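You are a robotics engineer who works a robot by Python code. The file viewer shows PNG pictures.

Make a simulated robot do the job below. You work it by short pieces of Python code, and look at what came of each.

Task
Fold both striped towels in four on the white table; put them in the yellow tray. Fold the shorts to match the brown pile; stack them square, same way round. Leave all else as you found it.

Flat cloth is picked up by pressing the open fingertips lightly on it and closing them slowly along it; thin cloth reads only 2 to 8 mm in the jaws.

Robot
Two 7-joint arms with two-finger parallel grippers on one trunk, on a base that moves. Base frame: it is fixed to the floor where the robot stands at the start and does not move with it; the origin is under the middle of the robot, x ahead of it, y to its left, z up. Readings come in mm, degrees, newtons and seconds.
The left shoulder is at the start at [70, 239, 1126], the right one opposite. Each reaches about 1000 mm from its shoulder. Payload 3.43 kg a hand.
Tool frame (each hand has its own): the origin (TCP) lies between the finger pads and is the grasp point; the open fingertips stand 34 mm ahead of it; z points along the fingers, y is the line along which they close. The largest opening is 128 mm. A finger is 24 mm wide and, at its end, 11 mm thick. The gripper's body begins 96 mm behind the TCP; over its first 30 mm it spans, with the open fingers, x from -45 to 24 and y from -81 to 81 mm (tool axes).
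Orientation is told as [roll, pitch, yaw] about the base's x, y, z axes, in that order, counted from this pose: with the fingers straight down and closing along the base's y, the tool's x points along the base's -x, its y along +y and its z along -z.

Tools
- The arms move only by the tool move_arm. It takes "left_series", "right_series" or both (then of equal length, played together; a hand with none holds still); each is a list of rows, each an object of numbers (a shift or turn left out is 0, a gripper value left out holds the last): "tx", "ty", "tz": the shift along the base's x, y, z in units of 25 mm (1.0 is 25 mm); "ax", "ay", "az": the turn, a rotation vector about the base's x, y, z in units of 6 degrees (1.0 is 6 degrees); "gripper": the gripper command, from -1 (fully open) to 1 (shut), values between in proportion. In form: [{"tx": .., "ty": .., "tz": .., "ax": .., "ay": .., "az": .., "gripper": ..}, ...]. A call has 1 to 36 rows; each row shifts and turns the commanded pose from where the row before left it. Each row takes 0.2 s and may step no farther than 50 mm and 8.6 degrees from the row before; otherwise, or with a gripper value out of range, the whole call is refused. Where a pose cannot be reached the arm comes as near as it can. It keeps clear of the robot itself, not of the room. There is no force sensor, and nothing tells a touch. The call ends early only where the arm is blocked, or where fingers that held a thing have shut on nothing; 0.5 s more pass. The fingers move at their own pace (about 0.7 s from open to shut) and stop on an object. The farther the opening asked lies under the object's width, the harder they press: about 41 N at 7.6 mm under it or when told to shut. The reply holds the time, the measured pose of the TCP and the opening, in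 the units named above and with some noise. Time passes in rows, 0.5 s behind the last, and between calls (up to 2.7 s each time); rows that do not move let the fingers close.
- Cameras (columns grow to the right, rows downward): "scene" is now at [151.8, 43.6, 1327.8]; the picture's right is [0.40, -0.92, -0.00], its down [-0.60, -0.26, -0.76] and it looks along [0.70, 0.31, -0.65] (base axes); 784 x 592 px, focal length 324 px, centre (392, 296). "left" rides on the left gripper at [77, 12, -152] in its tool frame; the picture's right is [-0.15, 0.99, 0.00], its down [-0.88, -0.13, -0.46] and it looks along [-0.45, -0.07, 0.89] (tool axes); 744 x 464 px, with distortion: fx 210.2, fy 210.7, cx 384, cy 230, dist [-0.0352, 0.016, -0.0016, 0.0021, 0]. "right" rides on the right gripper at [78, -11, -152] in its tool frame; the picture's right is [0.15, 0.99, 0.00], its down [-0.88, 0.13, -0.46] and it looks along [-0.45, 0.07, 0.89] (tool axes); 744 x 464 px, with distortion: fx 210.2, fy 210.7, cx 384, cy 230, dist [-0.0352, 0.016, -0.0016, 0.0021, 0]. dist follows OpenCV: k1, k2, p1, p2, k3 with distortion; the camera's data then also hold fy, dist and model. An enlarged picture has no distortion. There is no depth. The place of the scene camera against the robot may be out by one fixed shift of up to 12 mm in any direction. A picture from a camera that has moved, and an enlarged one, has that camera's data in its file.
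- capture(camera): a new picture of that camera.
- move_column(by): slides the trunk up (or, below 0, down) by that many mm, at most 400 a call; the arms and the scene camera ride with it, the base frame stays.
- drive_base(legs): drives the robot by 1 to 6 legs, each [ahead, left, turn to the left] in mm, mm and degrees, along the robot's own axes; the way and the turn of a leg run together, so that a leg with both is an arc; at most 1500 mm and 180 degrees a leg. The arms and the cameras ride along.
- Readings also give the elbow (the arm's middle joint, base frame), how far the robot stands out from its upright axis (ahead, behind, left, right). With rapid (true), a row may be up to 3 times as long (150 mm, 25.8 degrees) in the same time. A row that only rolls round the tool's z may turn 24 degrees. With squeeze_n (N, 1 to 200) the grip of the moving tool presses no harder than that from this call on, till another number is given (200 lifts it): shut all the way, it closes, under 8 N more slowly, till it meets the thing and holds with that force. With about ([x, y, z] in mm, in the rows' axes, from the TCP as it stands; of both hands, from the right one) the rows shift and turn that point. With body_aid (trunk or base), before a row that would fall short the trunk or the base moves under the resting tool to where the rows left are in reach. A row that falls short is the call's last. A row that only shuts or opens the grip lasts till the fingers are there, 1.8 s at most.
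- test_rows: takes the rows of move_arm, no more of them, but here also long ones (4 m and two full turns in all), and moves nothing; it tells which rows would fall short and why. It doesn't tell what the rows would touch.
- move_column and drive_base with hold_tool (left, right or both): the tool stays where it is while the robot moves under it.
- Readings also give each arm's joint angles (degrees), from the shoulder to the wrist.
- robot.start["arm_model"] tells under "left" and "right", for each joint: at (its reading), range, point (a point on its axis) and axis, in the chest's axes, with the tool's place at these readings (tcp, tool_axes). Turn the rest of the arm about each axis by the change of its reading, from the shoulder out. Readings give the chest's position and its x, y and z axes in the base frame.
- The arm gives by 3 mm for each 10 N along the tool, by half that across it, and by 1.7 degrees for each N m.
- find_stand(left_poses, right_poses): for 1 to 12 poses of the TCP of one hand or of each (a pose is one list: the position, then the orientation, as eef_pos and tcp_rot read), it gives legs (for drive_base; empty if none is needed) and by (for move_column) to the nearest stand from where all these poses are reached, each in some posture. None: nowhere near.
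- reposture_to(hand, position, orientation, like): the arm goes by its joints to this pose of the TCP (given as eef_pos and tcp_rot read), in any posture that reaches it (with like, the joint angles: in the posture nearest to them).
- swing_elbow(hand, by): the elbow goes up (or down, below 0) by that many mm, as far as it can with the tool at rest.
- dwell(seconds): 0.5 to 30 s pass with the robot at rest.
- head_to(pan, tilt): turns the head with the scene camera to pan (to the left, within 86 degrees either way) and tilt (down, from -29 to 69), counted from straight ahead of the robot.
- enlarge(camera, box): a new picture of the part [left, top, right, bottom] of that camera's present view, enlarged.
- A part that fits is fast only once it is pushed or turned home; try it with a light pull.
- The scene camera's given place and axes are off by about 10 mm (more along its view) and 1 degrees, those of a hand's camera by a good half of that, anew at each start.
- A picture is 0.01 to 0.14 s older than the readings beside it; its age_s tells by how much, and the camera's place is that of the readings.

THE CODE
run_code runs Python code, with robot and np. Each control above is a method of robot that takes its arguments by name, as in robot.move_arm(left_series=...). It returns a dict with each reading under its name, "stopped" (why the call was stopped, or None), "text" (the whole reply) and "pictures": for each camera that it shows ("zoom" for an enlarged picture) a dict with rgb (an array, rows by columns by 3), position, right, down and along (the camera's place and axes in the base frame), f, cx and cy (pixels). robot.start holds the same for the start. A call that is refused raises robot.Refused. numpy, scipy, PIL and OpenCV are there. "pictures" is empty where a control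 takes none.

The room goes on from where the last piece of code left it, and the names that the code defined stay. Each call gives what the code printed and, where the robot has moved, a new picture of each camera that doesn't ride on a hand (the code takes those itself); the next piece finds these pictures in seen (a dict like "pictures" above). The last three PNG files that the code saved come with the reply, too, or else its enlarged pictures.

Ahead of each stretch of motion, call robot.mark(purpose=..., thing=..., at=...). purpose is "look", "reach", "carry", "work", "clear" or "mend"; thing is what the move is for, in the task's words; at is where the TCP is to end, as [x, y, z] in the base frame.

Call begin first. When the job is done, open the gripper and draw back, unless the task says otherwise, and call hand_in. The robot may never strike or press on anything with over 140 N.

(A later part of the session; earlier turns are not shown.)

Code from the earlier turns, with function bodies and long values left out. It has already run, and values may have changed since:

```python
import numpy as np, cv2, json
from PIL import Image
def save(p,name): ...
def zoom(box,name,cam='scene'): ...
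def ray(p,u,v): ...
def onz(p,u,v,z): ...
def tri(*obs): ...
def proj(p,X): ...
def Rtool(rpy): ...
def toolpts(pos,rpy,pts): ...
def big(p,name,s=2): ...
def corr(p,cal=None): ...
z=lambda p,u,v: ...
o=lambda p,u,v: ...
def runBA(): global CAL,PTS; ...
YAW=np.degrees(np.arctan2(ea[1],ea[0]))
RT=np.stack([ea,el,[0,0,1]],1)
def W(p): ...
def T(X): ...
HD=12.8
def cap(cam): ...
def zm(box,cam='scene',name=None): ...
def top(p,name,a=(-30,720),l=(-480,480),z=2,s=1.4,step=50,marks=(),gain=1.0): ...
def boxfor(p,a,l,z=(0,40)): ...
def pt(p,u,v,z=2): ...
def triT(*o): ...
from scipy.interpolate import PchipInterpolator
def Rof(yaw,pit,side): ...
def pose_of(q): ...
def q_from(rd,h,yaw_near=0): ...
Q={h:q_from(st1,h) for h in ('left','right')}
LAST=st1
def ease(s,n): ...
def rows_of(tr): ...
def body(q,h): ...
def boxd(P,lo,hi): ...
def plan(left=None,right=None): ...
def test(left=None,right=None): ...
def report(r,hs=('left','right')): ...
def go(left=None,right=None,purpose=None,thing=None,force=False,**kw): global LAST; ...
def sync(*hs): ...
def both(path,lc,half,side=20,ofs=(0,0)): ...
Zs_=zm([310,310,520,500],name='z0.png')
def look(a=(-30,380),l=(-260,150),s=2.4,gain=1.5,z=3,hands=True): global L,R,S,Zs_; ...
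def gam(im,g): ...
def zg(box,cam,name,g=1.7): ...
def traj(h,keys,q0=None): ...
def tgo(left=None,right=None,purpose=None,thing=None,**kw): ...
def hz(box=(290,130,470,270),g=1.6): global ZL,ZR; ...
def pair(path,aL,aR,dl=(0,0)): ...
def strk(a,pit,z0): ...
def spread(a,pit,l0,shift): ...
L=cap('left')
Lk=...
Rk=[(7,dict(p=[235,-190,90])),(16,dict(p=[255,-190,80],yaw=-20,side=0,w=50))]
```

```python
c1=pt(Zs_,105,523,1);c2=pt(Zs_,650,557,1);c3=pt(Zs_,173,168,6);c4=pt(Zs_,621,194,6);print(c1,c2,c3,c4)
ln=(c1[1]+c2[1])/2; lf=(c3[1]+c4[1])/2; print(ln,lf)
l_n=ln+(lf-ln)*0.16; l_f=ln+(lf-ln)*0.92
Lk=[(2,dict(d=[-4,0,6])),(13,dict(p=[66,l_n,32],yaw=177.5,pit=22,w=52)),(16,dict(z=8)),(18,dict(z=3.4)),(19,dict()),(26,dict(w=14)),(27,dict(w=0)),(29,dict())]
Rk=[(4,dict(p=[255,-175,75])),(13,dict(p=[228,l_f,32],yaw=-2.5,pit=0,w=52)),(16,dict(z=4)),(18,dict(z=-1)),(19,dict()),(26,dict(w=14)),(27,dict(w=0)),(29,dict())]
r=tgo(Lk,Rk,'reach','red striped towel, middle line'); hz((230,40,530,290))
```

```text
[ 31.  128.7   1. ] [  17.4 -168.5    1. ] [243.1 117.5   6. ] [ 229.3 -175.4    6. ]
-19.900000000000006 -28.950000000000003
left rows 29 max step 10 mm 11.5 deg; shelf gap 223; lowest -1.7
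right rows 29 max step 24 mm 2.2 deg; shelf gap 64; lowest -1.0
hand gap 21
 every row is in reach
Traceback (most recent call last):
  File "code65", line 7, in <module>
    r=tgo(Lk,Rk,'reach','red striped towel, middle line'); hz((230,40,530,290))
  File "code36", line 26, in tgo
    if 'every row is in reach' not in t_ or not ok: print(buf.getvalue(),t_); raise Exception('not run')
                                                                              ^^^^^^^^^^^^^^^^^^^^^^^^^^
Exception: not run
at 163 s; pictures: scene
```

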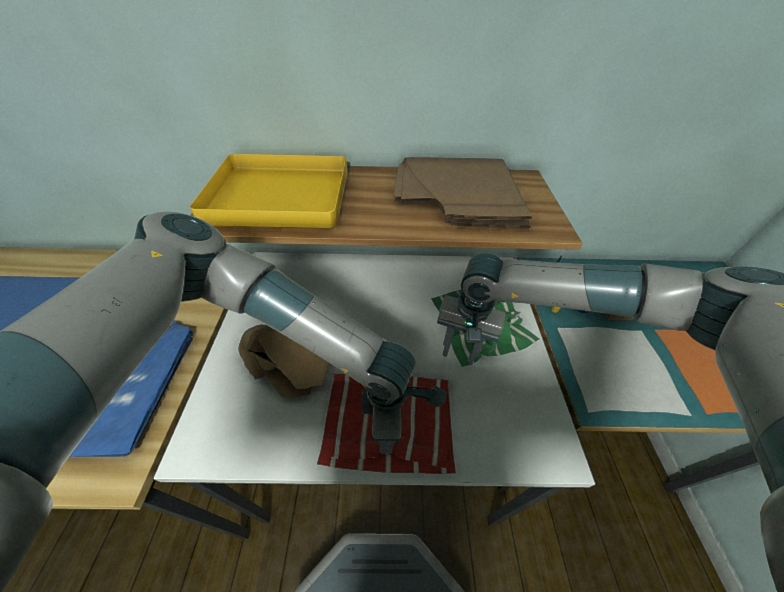

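```python
def cat(h,*segs):
    out=None; q=Q[h]
    for s in segs:
        t=traj(h,s,q); q=t[-1]; out=t if out is None else np.vstack([out,t[1:]])
    return out
SHUT=[(1,dict()),(8,dict(w=14)),(9,dict(w=0)),(11,dict())]
Lk=cat('left',[(2,dict(d=[-4,0,6])),(14,dict(p=[66,l_n,28],yaw=177.5,pit=22,w=52)),(17,dict(z=8)),(19,dict(z=3.4))],SHUT)
Rk=cat('right',[(5,dict(p=[255,-175,75])),(14,dict(p=[227,l_f,30],yaw=-2.5,pit=0,w=52)),(17,dict(z=4)),(19,dict(z=-1))],SHUT)
r=tgo(Lk,Rk,'reach','red striped towel, middle line'); hz((230,40,530,290))
```

```text
left rows 30 max step 8 mm 7.3 deg; shelf gap 223; lowest -1.7
right rows 30 max step 24 mm 1.4 deg; shelf gap 64; lowest -1.0
hand gap 11
t 174.7
left cmd [ 66.  -21.3   3.4 177.5  22.    0.    0. ] 
   err [-0.3 -0.6  2.9 -0.   0.1  0.1] w 4.2 j [56.4, 10.3, -114.7, 119.6, -153.2, 94.7, 117.1] elbow [103. 279. 318.]
right cmd [227.  -28.2  -1.   -2.5   0.    0.    0. ] 
   err [ 0.2  0.9  2.7  0.3 -0.1  0.5] w 4.9 j [66.0, 16.1, -101.8, 89.3, -114.0, 71.9, -98.4] elbow [ 137. -336.  388.]
at 175 s; pictures: scene, hz.png
```

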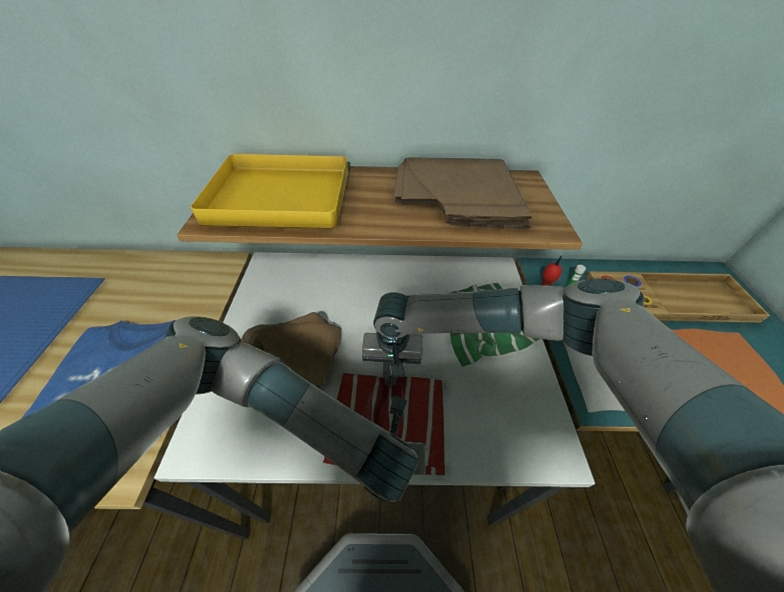

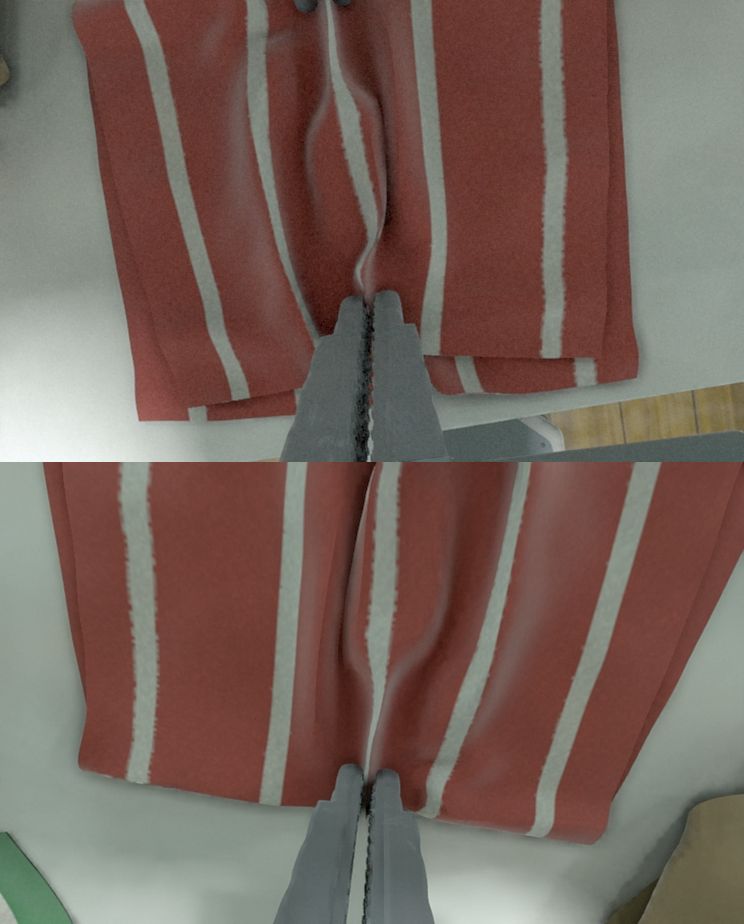

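```python
r=tgo([(6,dict(d=[0,0,52]))],[(6,dict(d=[0,0,55]))],'work','red striped towel, second fold'); hz((230,40,530,290)); Z1=zg([320,400,470,500],'scene','z0.png',1.8)
```

```text
left rows 6 max step 12 mm 0.0 deg; shelf gap 286; lowest -1.3
right rows 6 max step 12 mm 0.0 deg; shelf gap 101; lowest -1.0
hand gap 20
t 177.3
left cmd [ 66.  -21.3  55.4 177.5  22.    0.    0. ] 
   err [-0.3 -0.1  0.1 -0.1 -0.1  0.1] w 2.8 j [62.3, 8.9, -114.3, 125.6, -147.0, 98.0, 121.2] elbow [128. 268. 356.]
right cmd [227.  -28.2  54.   -2.5   0.    0.    0. ] 
   err [ 0.3 -1.2 -0.3  0.3 -0.1  0.4] w 4.9 j [70.0, 17.7, -100.1, 95.1, -111.1, 75.9, -96.0] elbow [ 146. -348.  418.]
at 177 s; pictures: scene, hz.png, z0.png
```

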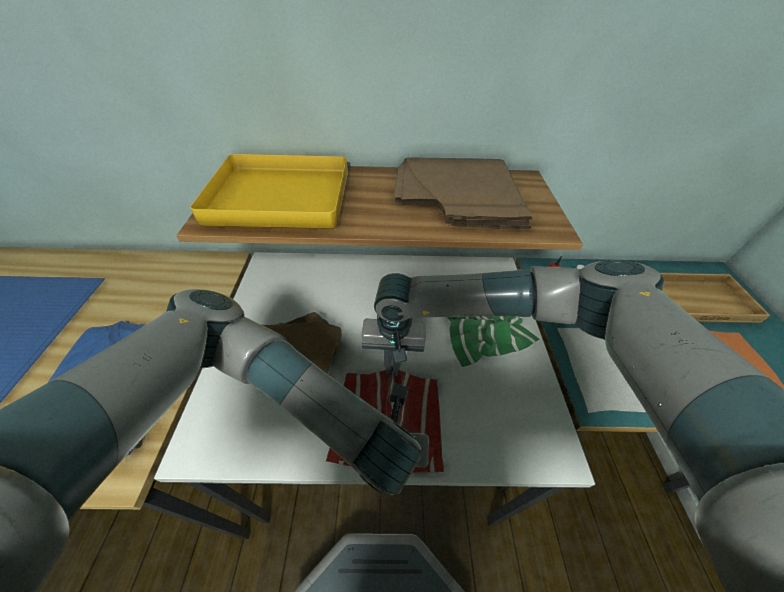

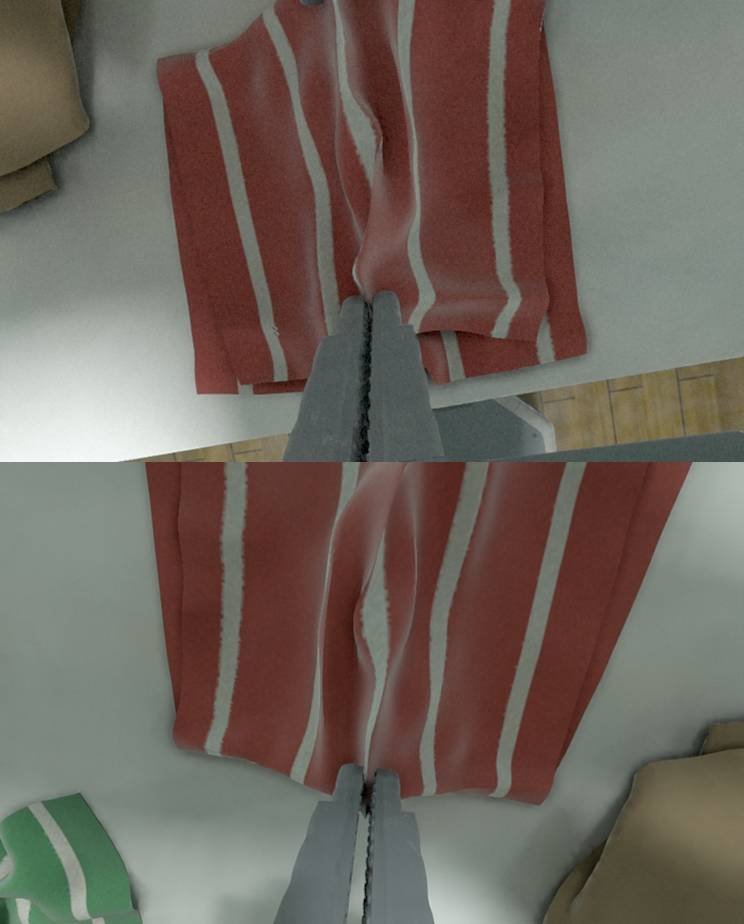

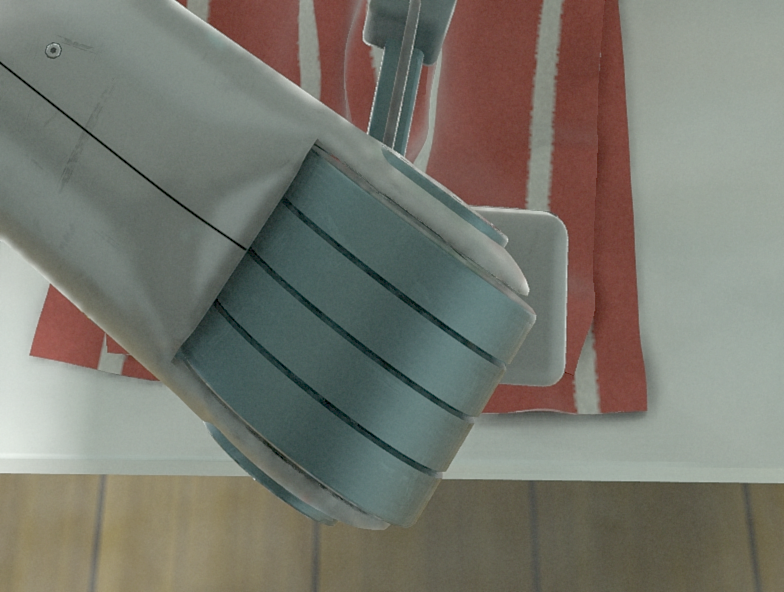

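```python
print(pt(Z1,31,354,1),pt(Z1,648,411,1))
Z2=zg([310,180,450,270],'left','z0.png',1.9); Z3=zg([280,0,500,130],'right','z1.png',1.7)
top(ZL,'z2.png',a=(0,200),l=(-170,140),z=1,s=3,step=20,gain=1.6)
```

```text
[ 37.9 110.7   1. ] [  19.4 -143.1    1. ]
at 177 s; pictures: z0.png, z1.png, z2.png
```

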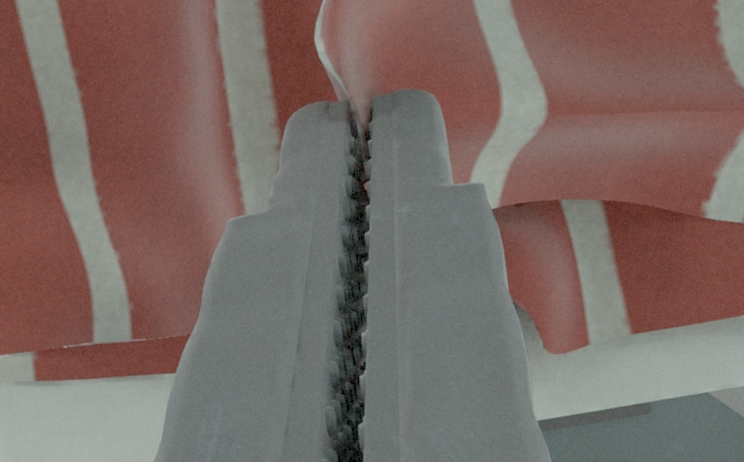

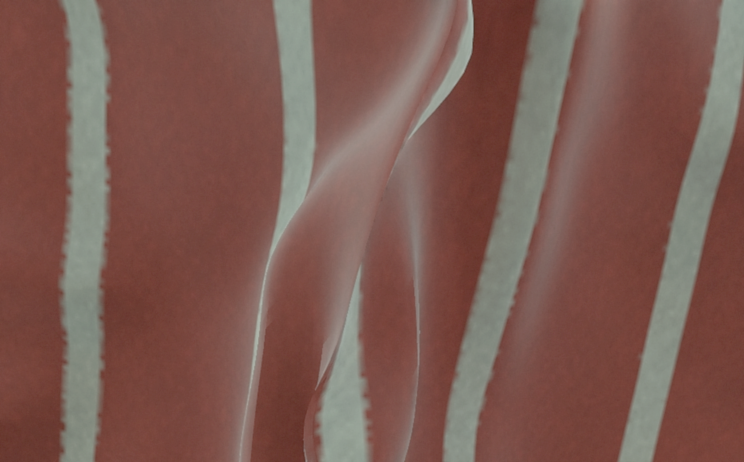

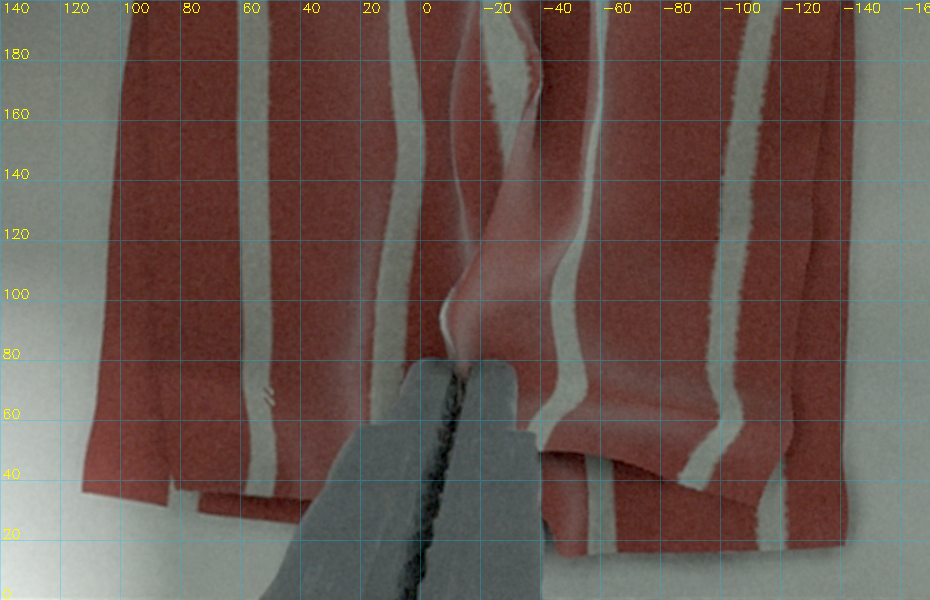

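```python
Lk=cat('left',[(3,dict(d=[0,0,-14])),(9,dict(p=[62,-21.3,14],pit=1))],[(3,dict(w=46,z=9)),(5,dict(z=3)),(6,dict(z=-1.5))],[(1,dict()),(7,dict(w=14)),(8,dict(w=0)),(10,dict())])
Rk=cat('right',[(7,dict(p=[226,-28.2,13],pit=-19))])
tr,ser,ok=plan(Lk,Rk)
r=tgo(Lk,Rk,'mend','red striped towel, middle line')
r=tgo([(3,dict(d=[0,0,25])),(8,dict(d=[3,0,35],pit=11))],[(3,dict(d=[0,0,15])),(8,dict(d=[0,0,33],pit=-11))],'work','red striped towel, second fold'); hz((230,40,530,290)); Z1=zg([320,400,470,500],'scene','z0.png',1.8)
```

```text
left rows 25 max step 5 mm 2.8 deg; shelf gap 224; lowest -1.7
right rows 25 max step 8 mm 3.5 deg; shelf gap 6; lowest 8.9
hand gap 13
left rows 25 max step 5 mm 2.8 deg; shelf gap 224; lowest -1.7
right rows 25 max step 8 mm 3.5 deg; shelf gap 6; lowest 8.9
hand gap 13
 every row is in reach
Traceback (most recent call last):
  File "code69", line 5, in <module>
    r=tgo(Lk,Rk,'mend','red striped towel, middle line')
  File "code36", line 26, in tgo
    if 'every row is in reach' not in t_ or not ok: print(buf.getvalue(),t_); raise Exception('not run')
                                                                              ^^^^^^^^^^^^^^^^^^^^^^^^^^
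Exception: not run
at 177 s; pictures: scene
```

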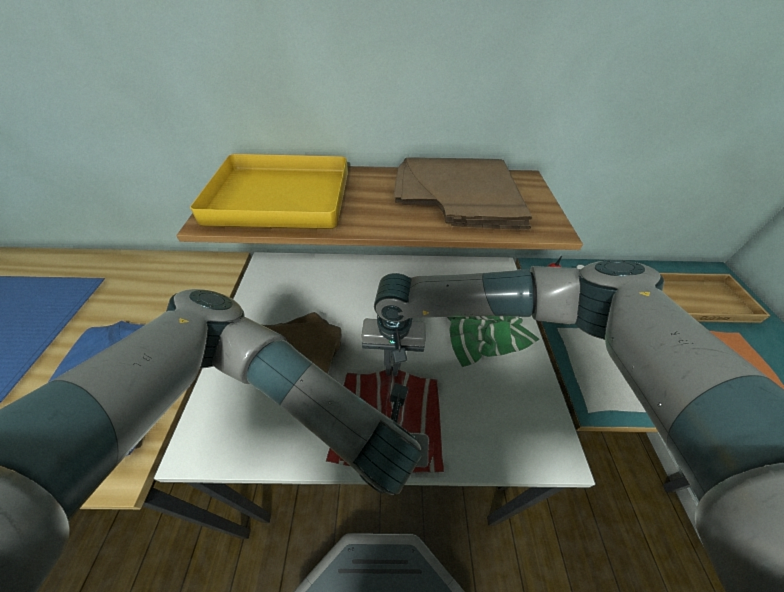

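```python
Lk=cat('left',[(3,dict(d=[0,0,-14])),(9,dict(p=[61,-21.3,14],pit=1.5))],[(3,dict(w=46,z=9)),(5,dict(z=3)),(6,dict(z=-1.5))],[(1,dict()),(7,dict(w=14)),(8,dict(w=0)),(10,dict())])
Rk=cat('right',[(7,dict(p=[225,-28.2,13],pit=-18))])
r=tgo(Lk,Rk,'mend','red striped towel, middle line')
r=tgo([(3,dict(d=[0,0,25])),(8,dict(d=[3,0,35],pit=11))],[(3,dict(d=[0,0,15])),(8,dict(d=[0,0,33],pit=-11))],'work','red striped towel, second fold'); hz((230,40,530,290)); Z1=zg([320,400,470,500],'scene','z0.png',1.8)
```

```text
left rows 25 max step 5 mm 2.8 deg; shelf gap 227; lowest -1.9
right rows 25 max step 8 mm 3.3 deg; shelf gap 9; lowest 9.1
hand gap 14
t 188.7
left cmd [ 61.  -21.3  -1.5 177.5   1.5   0.    0. ] 
   err [-0.5 -0.9  3.9 -0.1 -0.3 -0.1] w 4.5 j [61.3, 13.3, -108.4, 112.4, -127.4, 80.3, 104.7] elbow [122. 299. 352.]
right cmd [225.  -28.2  13.   -2.5 -18.    0.    0. ] 
   err [-0.3 -0.6  0.4  0.1 -0.1  0.3] w 4.9 j [65.9, 11.8, -97.0, 72.0, -93.1, 80.0, -116.9] elbow [ 143. -304.  386.]
left rows 8 max step 9 mm 1.5 deg; shelf gap 230; lowest -1.8
right rows 8 max step 7 mm 1.1 deg; shelf gap 9; lowest 9.1
hand gap 9
t 190.8
left cmd [ 64.  -21.3  58.5 177.5  11.    0.    0. ] 
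   err [-0.3 -0.4 -0.4 -0.1  0.2 -0.3] w 3.8 j [64.4, 11.9, -108.9, 123.2, -134.5, 90.2, 114.7] elbow [135. 289. 372.]
right cmd [225.  -28.2  61.   -2.5 -11.    0.    0. ] 
   err [ 0.1 -0.4 -0.3  0.2 -0.1  0.4] w 4.9 j [70.1, 15.7, -97.3, 85.6, -98.0, 79.4, -106.5] elbow [ 150. -333.  418.]
at 191 s; pictures: scene, hz.png, z0.png
```

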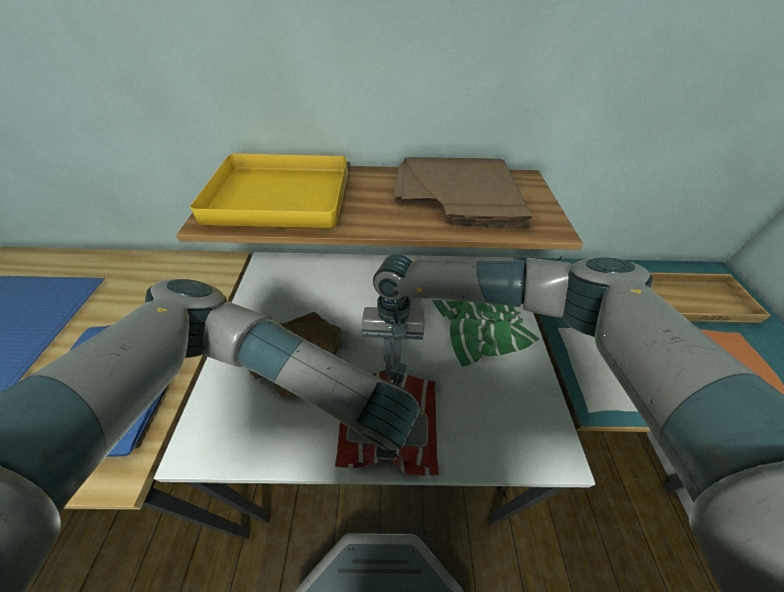

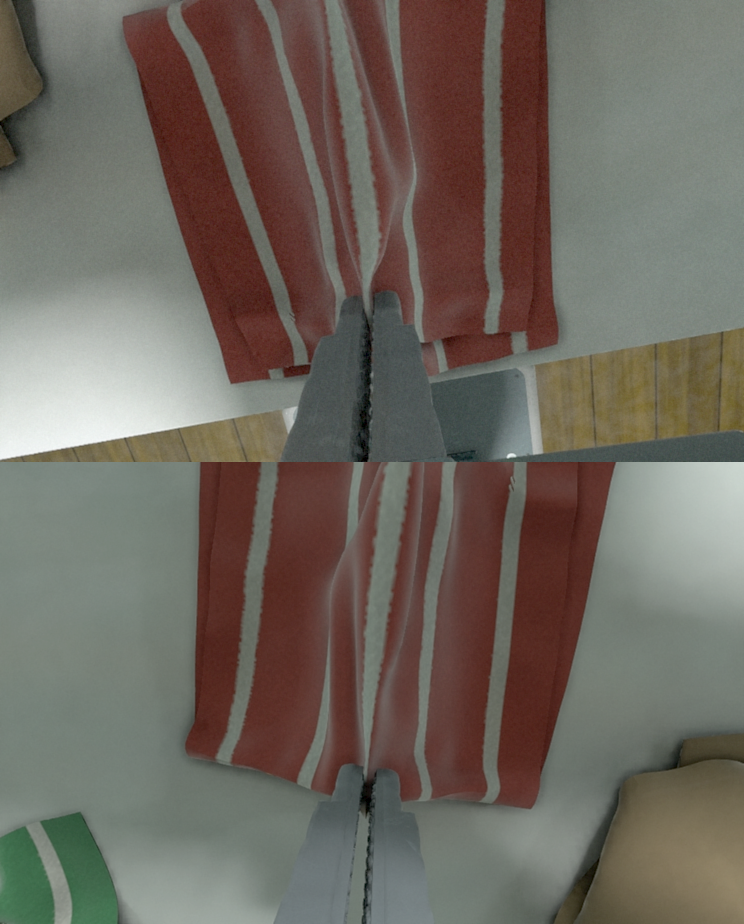

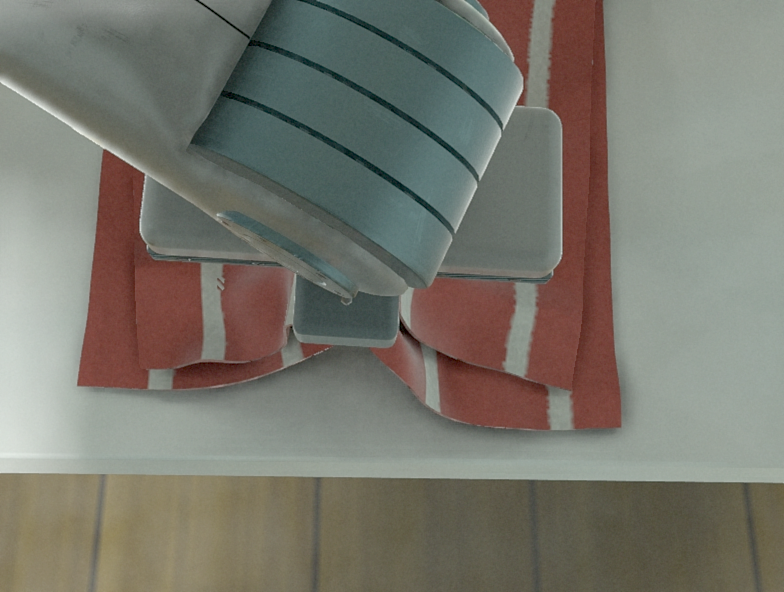

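```python
def pairtraj(keys,half,q0):
    # keys: (t, a, l, z, theta, tilt, pit); left hand sits at -half along theta, right at +half
    K=np.array([q0]+list(keys),float); tt=np.arange(int(K[-1,0])+1); V=PchipInterpolator(K[:,0],K[:,1:])(tt)
    out={}
    for h,s in (('left',-1),('right',1)):
        u=np.stack([np.cos(np.radians(V[:,3])),np.sin(np.radians(V[:,3]))],1)
        t=np.zeros((len(tt),7)); t[:,:2]=V[:,:2]+s*half*u; t[:,2]=V[:,2]; t[:,3]=V[:,3]+(180 if s<0 else 0)
        t[:,4]=-s*V[:,4]*u[:,0]+V[:,5]; t[:,5]=-s*V[:,4]*u[:,1]; t[:,6]=Q[h][6]
        t+=np.outer(np.clip(1-tt/6,0,1),Q[h]-t[0]); out[h]=t
    return out['left'],out['right']
Lk,Rk=pairtraj([(5,150,-27,145,-5,12,0),(12,225,-32,175,-48,14,8),(19,305,-35,150,-90,14,23),(22,282,-35,112,-90,14,25),(25,240,-35,66,-90,14,26),(28,200,-35,26,-90,14,27),(30,184,-35,12,-90,14,27)],81,(0,144.5,-24.7,60,-2.5,11,0))
r=tgo(Lk,Rk,'work','red striped towel, second fold'); look(a=(100,400),l=(-200,140),s=3,z=5)
```

```text
left rows 30 max step 26 mm 8.0 deg; shelf gap 53; lowest 4.3
right rows 30 max step 22 mm 8.7 deg; shelf gap 12; lowest 4.3
hand gap 9
 every row is in reach
Traceback (most recent call last):
  File "code71", line 13, in <module>
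    r=tgo(Lk,Rk,'work','red striped towel, second fold'); look(a=(100,400),l=(-200,140),s=3,z=5)
  File "code36", line 26, in tgo
    if 'every row is in reach' not in t_ or not ok: print(buf.getvalue(),t_); raise Exception('not run')
                                                                              ^^^^^^^^^^^^^^^^^^^^^^^^^^
Exception: not run
at 191 s; pictures: scene
```

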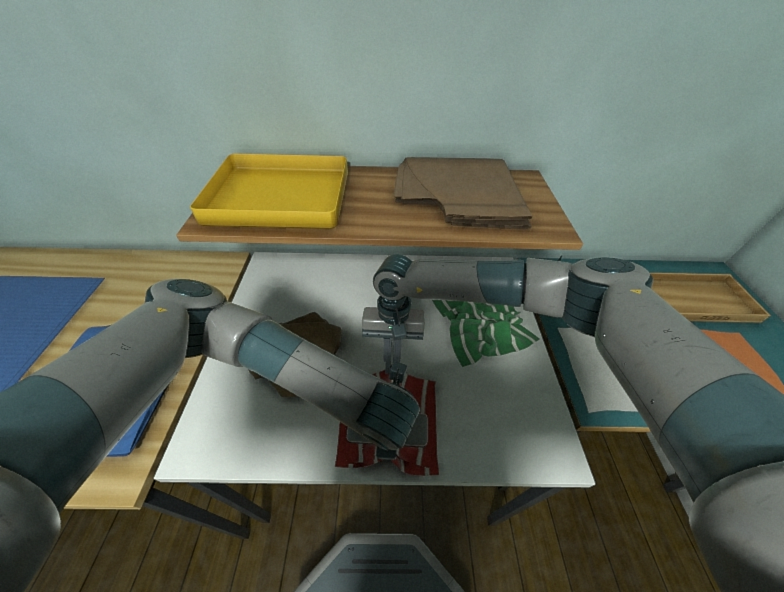

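```python
Lk,Rk=pairtraj([(5,148,-27,145,-6,12,0),(13,212,-32,175,-50,15,9),(21,305,-35,152,-90,15,23)],81,(0,144.5,-24.7,60,-2.5,11,0))
r=tgo(Lk,Rk,'work','red striped towel, second fold'); Z1=zg([310,280,490,400],'scene','z0.png',1.5)
R=cap('right'); L=cap('left'); Image.fromarray(gam(np.vstack([L['rgb'],R['rgb']]),1.3)).save('h.png')
```

```text
left rows 21 max step 22 mm 7.0 deg; shelf gap 53; lowest 56.1
right rows 21 max step 22 mm 7.2 deg; shelf gap 28; lowest 58.6
hand gap 9
t 195.7
left cmd [305.  46. 152.  90.  23. -15.   0.] 
   err [-0.6 -0.4 -0.4 -0.   0.1  0.1] w 3.8 j [92.8, 26.9, -122.7, 112.3, -131.3, 47.6, 15.9] elbow [150. 401. 566.]
right cmd [ 305. -116.  152.  -90.   23.   15.    0.] 
   err [ 0.2 -0.8  0.6  0.1  0.2  0.2] w 4.9 j [65.6, 40.2, -85.7, 114.4, -131.3, 66.6, -11.5] elbow [  74. -499.  424.]
at 196 s; pictures: scene, z0.png, h.png
```

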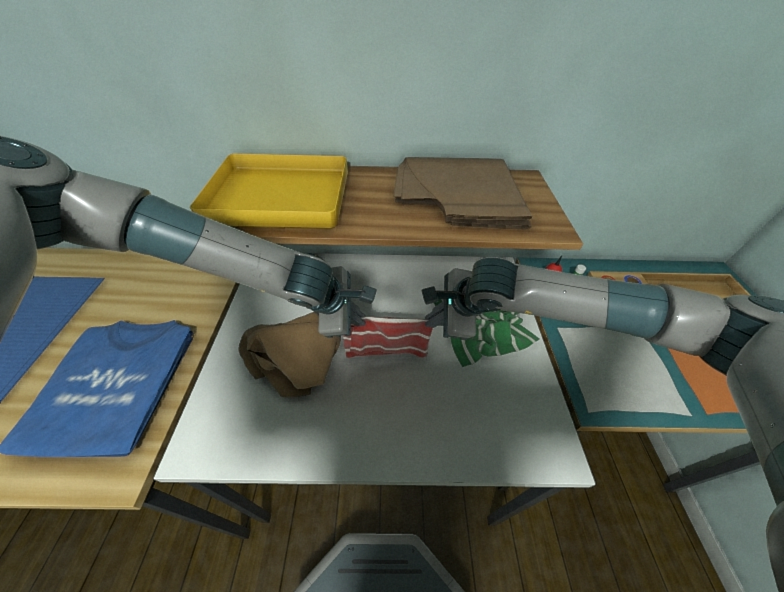

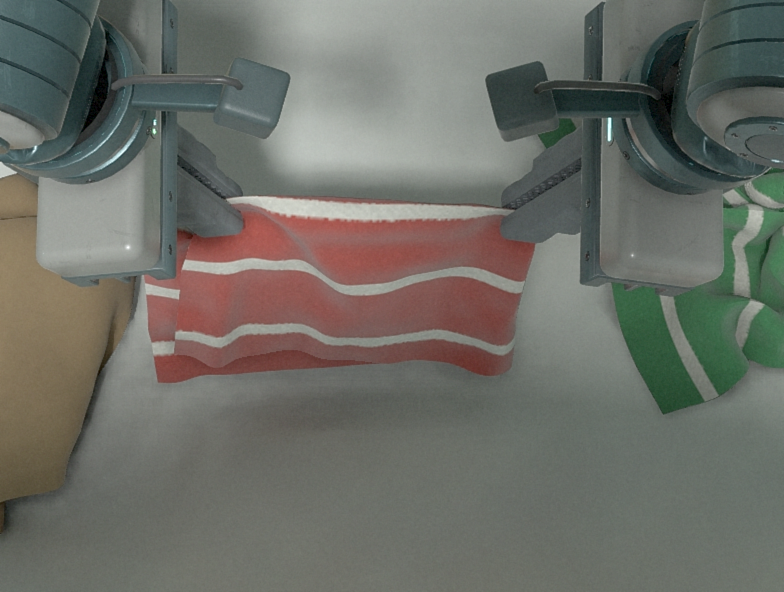

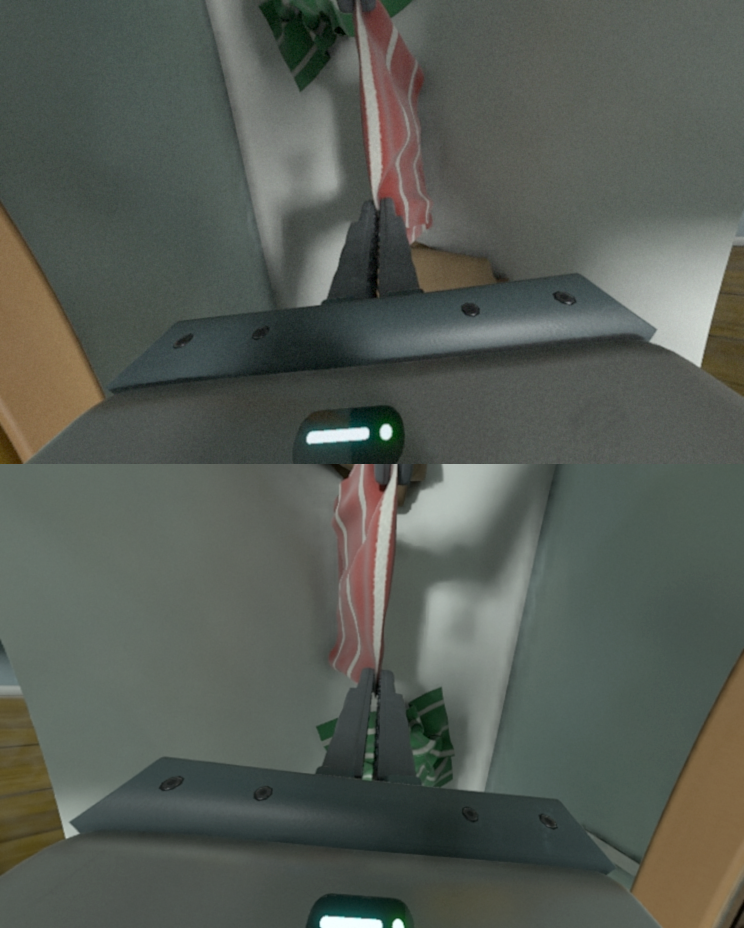

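```python
Lk,Rk=pairtraj([(2,296,-35,130,-90,15,24),(5,260,-35,104,-90,15,25),(8,222,-35,67,-90,15,26),(11,188,-35,30,-90,15,27),(13,172,-35,13,-90,15,27)],81,(0,305,-35,152,-90,15,23))
r=tgo(Lk,Rk,'work','red striped towel, laid folded in four on the white table'); look(a=(100,400),l=(-200,140),s=3,z=5)
```

```text
left rows 13 max step 18 mm 0.5 deg; shelf gap 53; lowest 5.1
right rows 13 max step 18 mm 0.5 deg; shelf gap 53; lowest 5.1
hand gap 29
t 202.0
left cmd [172.  46.  13.  90.  27. -15.   0.] 
   err [-0.  -0.  -0.6 -0.1 -0.2  0.1] w 3.8 j [49.9, 33.9, -99.2, 119.6, -164.3, 69.1, 9.6] elbow [ 38. 443. 320.]
right cmd [ 172. -116.   13.  -90.   27.   15.    0.] 
   err [ 1.  -0.8 -0.  -0.2  0.2 -0. ] w 4.9 j [40.0, 41.8, -86.6, 121.7, -164.2, 66.6, -1.5] elbow [ -24. -508.  304.]
at 202 s; pictures: scene, z0.png, z1.png, h.png
```

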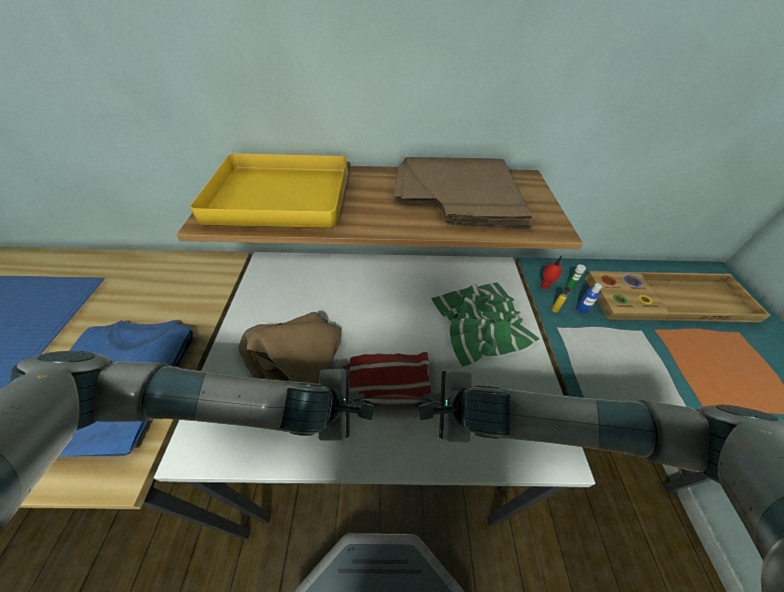

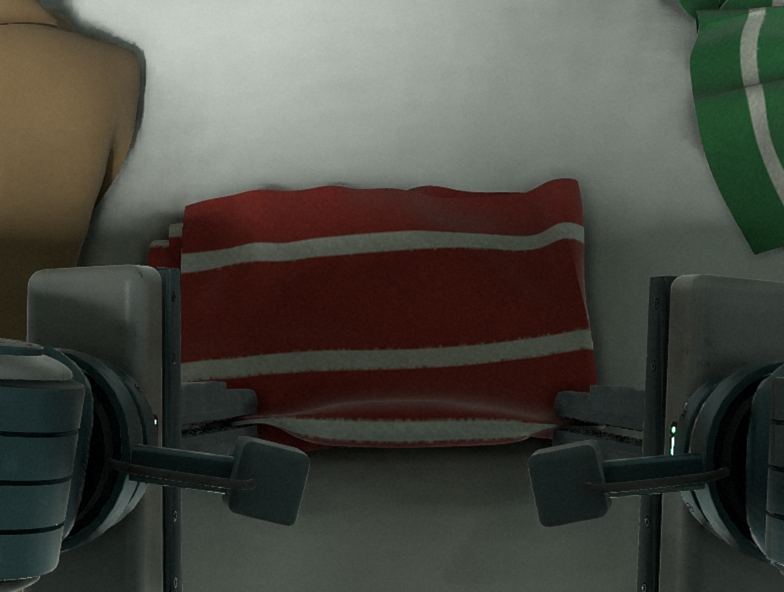

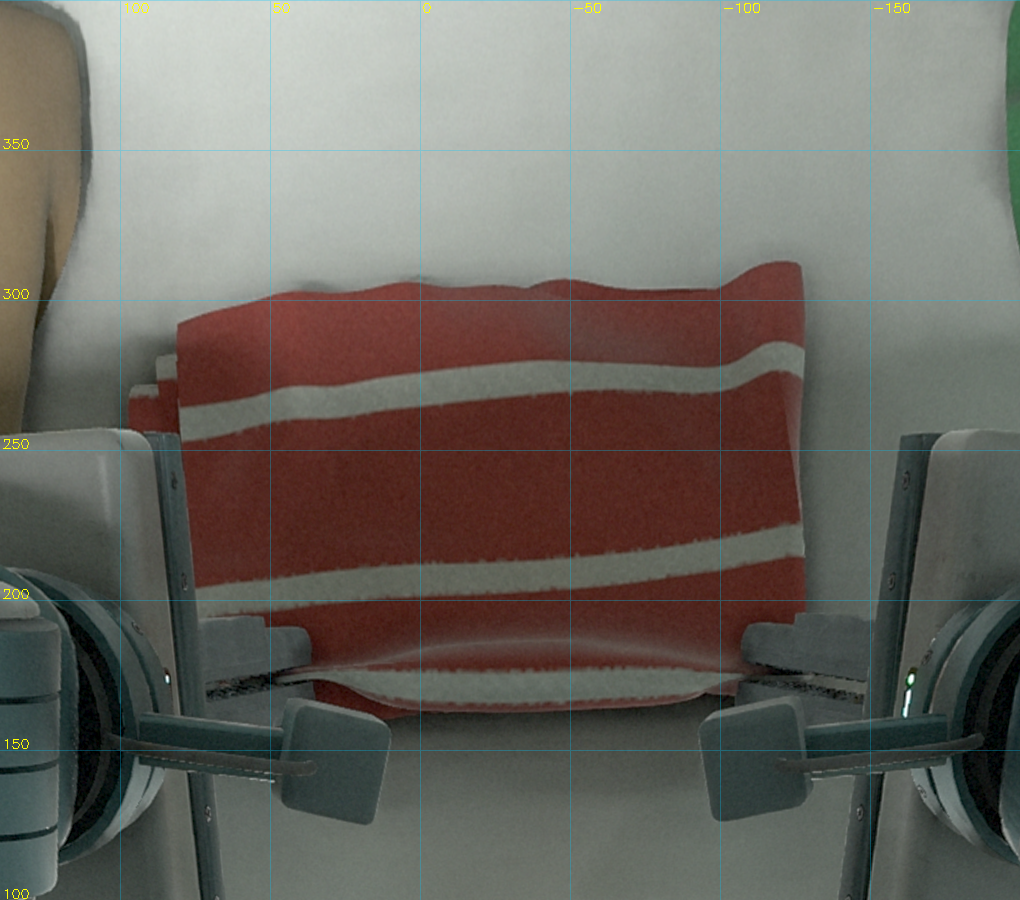

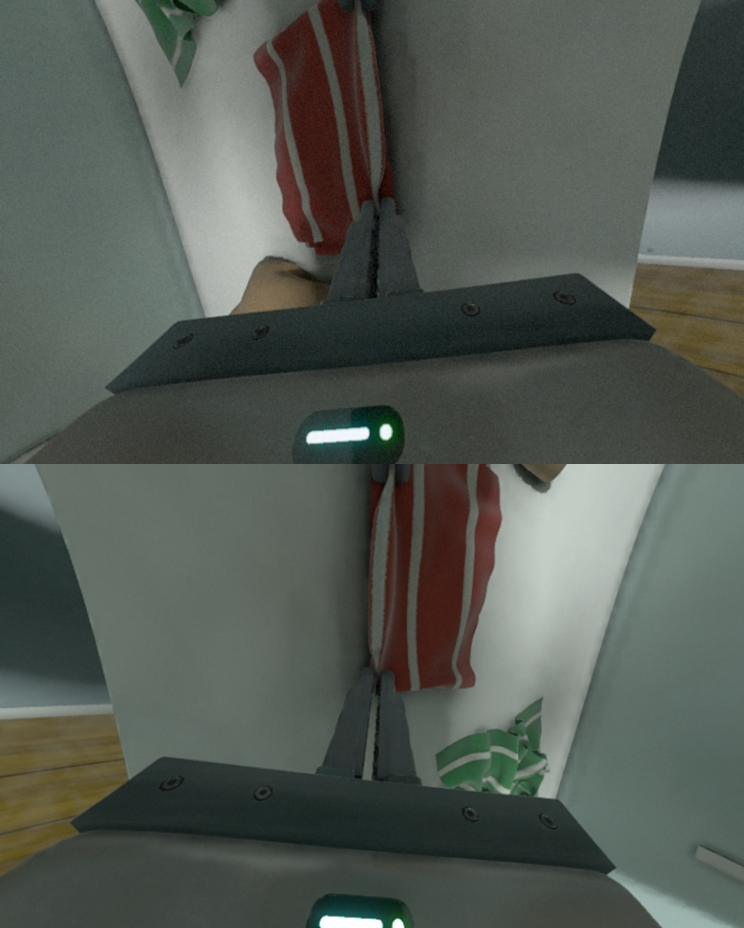

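```python
Lk,Rk=pairtraj([(4,190,-35,70,-90,15,20),(9,205,-25,210,-90,15,12),(19,195,45,478,-90,15,5)],81,(0,172,-35,13,-90,15,27))
r=tgo(Lk,Rk,'carry','folded red striped towel'); Z1=zg([220,200,480,380],'scene','z0.png',1.2)
R=cap('right'); L=cap('left'); Image.fromarray(gam(np.vstack([L['rgb'],R['rgb']]),1.3)).save('h.png')
```

```text
left rows 19 max step 31 mm 1.8 deg; shelf gap 126; lowest 5.1
right rows 19 max step 31 mm 1.8 deg; shelf gap 126; lowest 5.1
hand gap 29
t 207.3
left cmd [195. 126. 478.  90.   5. -15.   0.] 
   err [-0.9 -0.9 -0.8  0.2  0.3 -0.1] w 3.8 j [98.5, 43.3, -70.7, 120.2, -74.3, 92.3, -9.5] elbow [ 83. 503. 624.]
right cmd [195. -36. 478. -90.   5.  15.   0.] 
   err [ 0.2 -1.2  0.2  0.3  0.  -0.1] w 4.5 j [92.6, 26.6, -63.4, 115.9, -80.8, 98.9, 1.1] elbow [ 150. -413.  598.]
at 207 s; pictures: scene, z0.png, h.png
```

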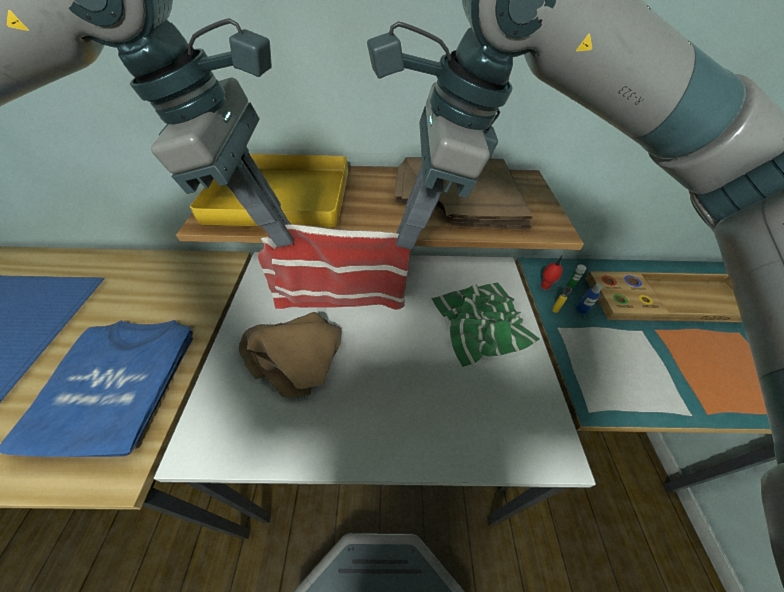

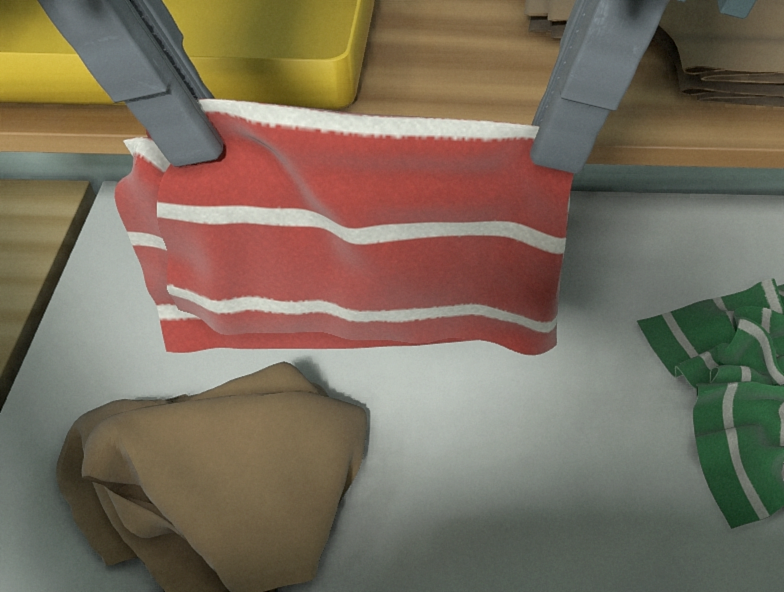

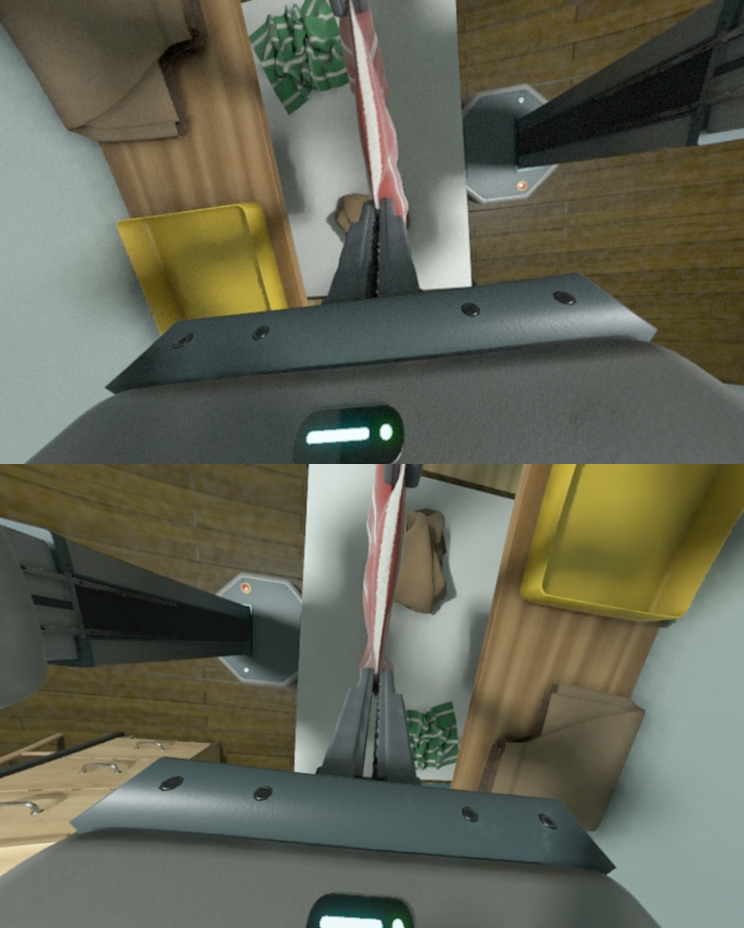

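```python
def drive(da,dl,purpose,thing):
    global LAST,HD
    hd=np.radians(LAST['robot x, y, heading'][2]-YAW)
    leg=[da*np.cos(hd)+dl*np.sin(hd),-da*np.sin(hd)+dl*np.cos(hd),0.0]
    robot.mark(purpose=purpose,thing=thing,at=[round(float(x),1) for x in np.array(LAST['right_eef_pos'])+RT@np.array([da,dl,0])])
    r=robot.drive_base(legs=[[float(x) for x in leg]]); LAST=r; HD=r['robot x, y, heading'][2]; sync()
    print(r['stopped'],'base',T([*r['robot x, y, heading'][:2],0]).round(),HD,{h:Q[h].round(1) for h in Q},r['left_width'],r['right_width']); return r
r=drive(166,150,'carry','folded red striped towel to the yellow tray')
S=cap('scene'); big(S,'s.png',2)
R=cap('right'); L=cap('left'); Image.fromarray(gam(np.vstack([L['rgb'],R['rgb']]),1.3)).save('h.png')
```

```text
None base [-147.  140. -760.] 12.6 {'left': array([362.8, 276.5, 476.2,  90.2,   4.9, -15. ,   0. ]), 'right': array([363.6, 114.4, 477.2, -89.8,   4.9,  14.8,   0. ])} 3.8 4.5
at 211 s; pictures: scene, s.png, h.png
```

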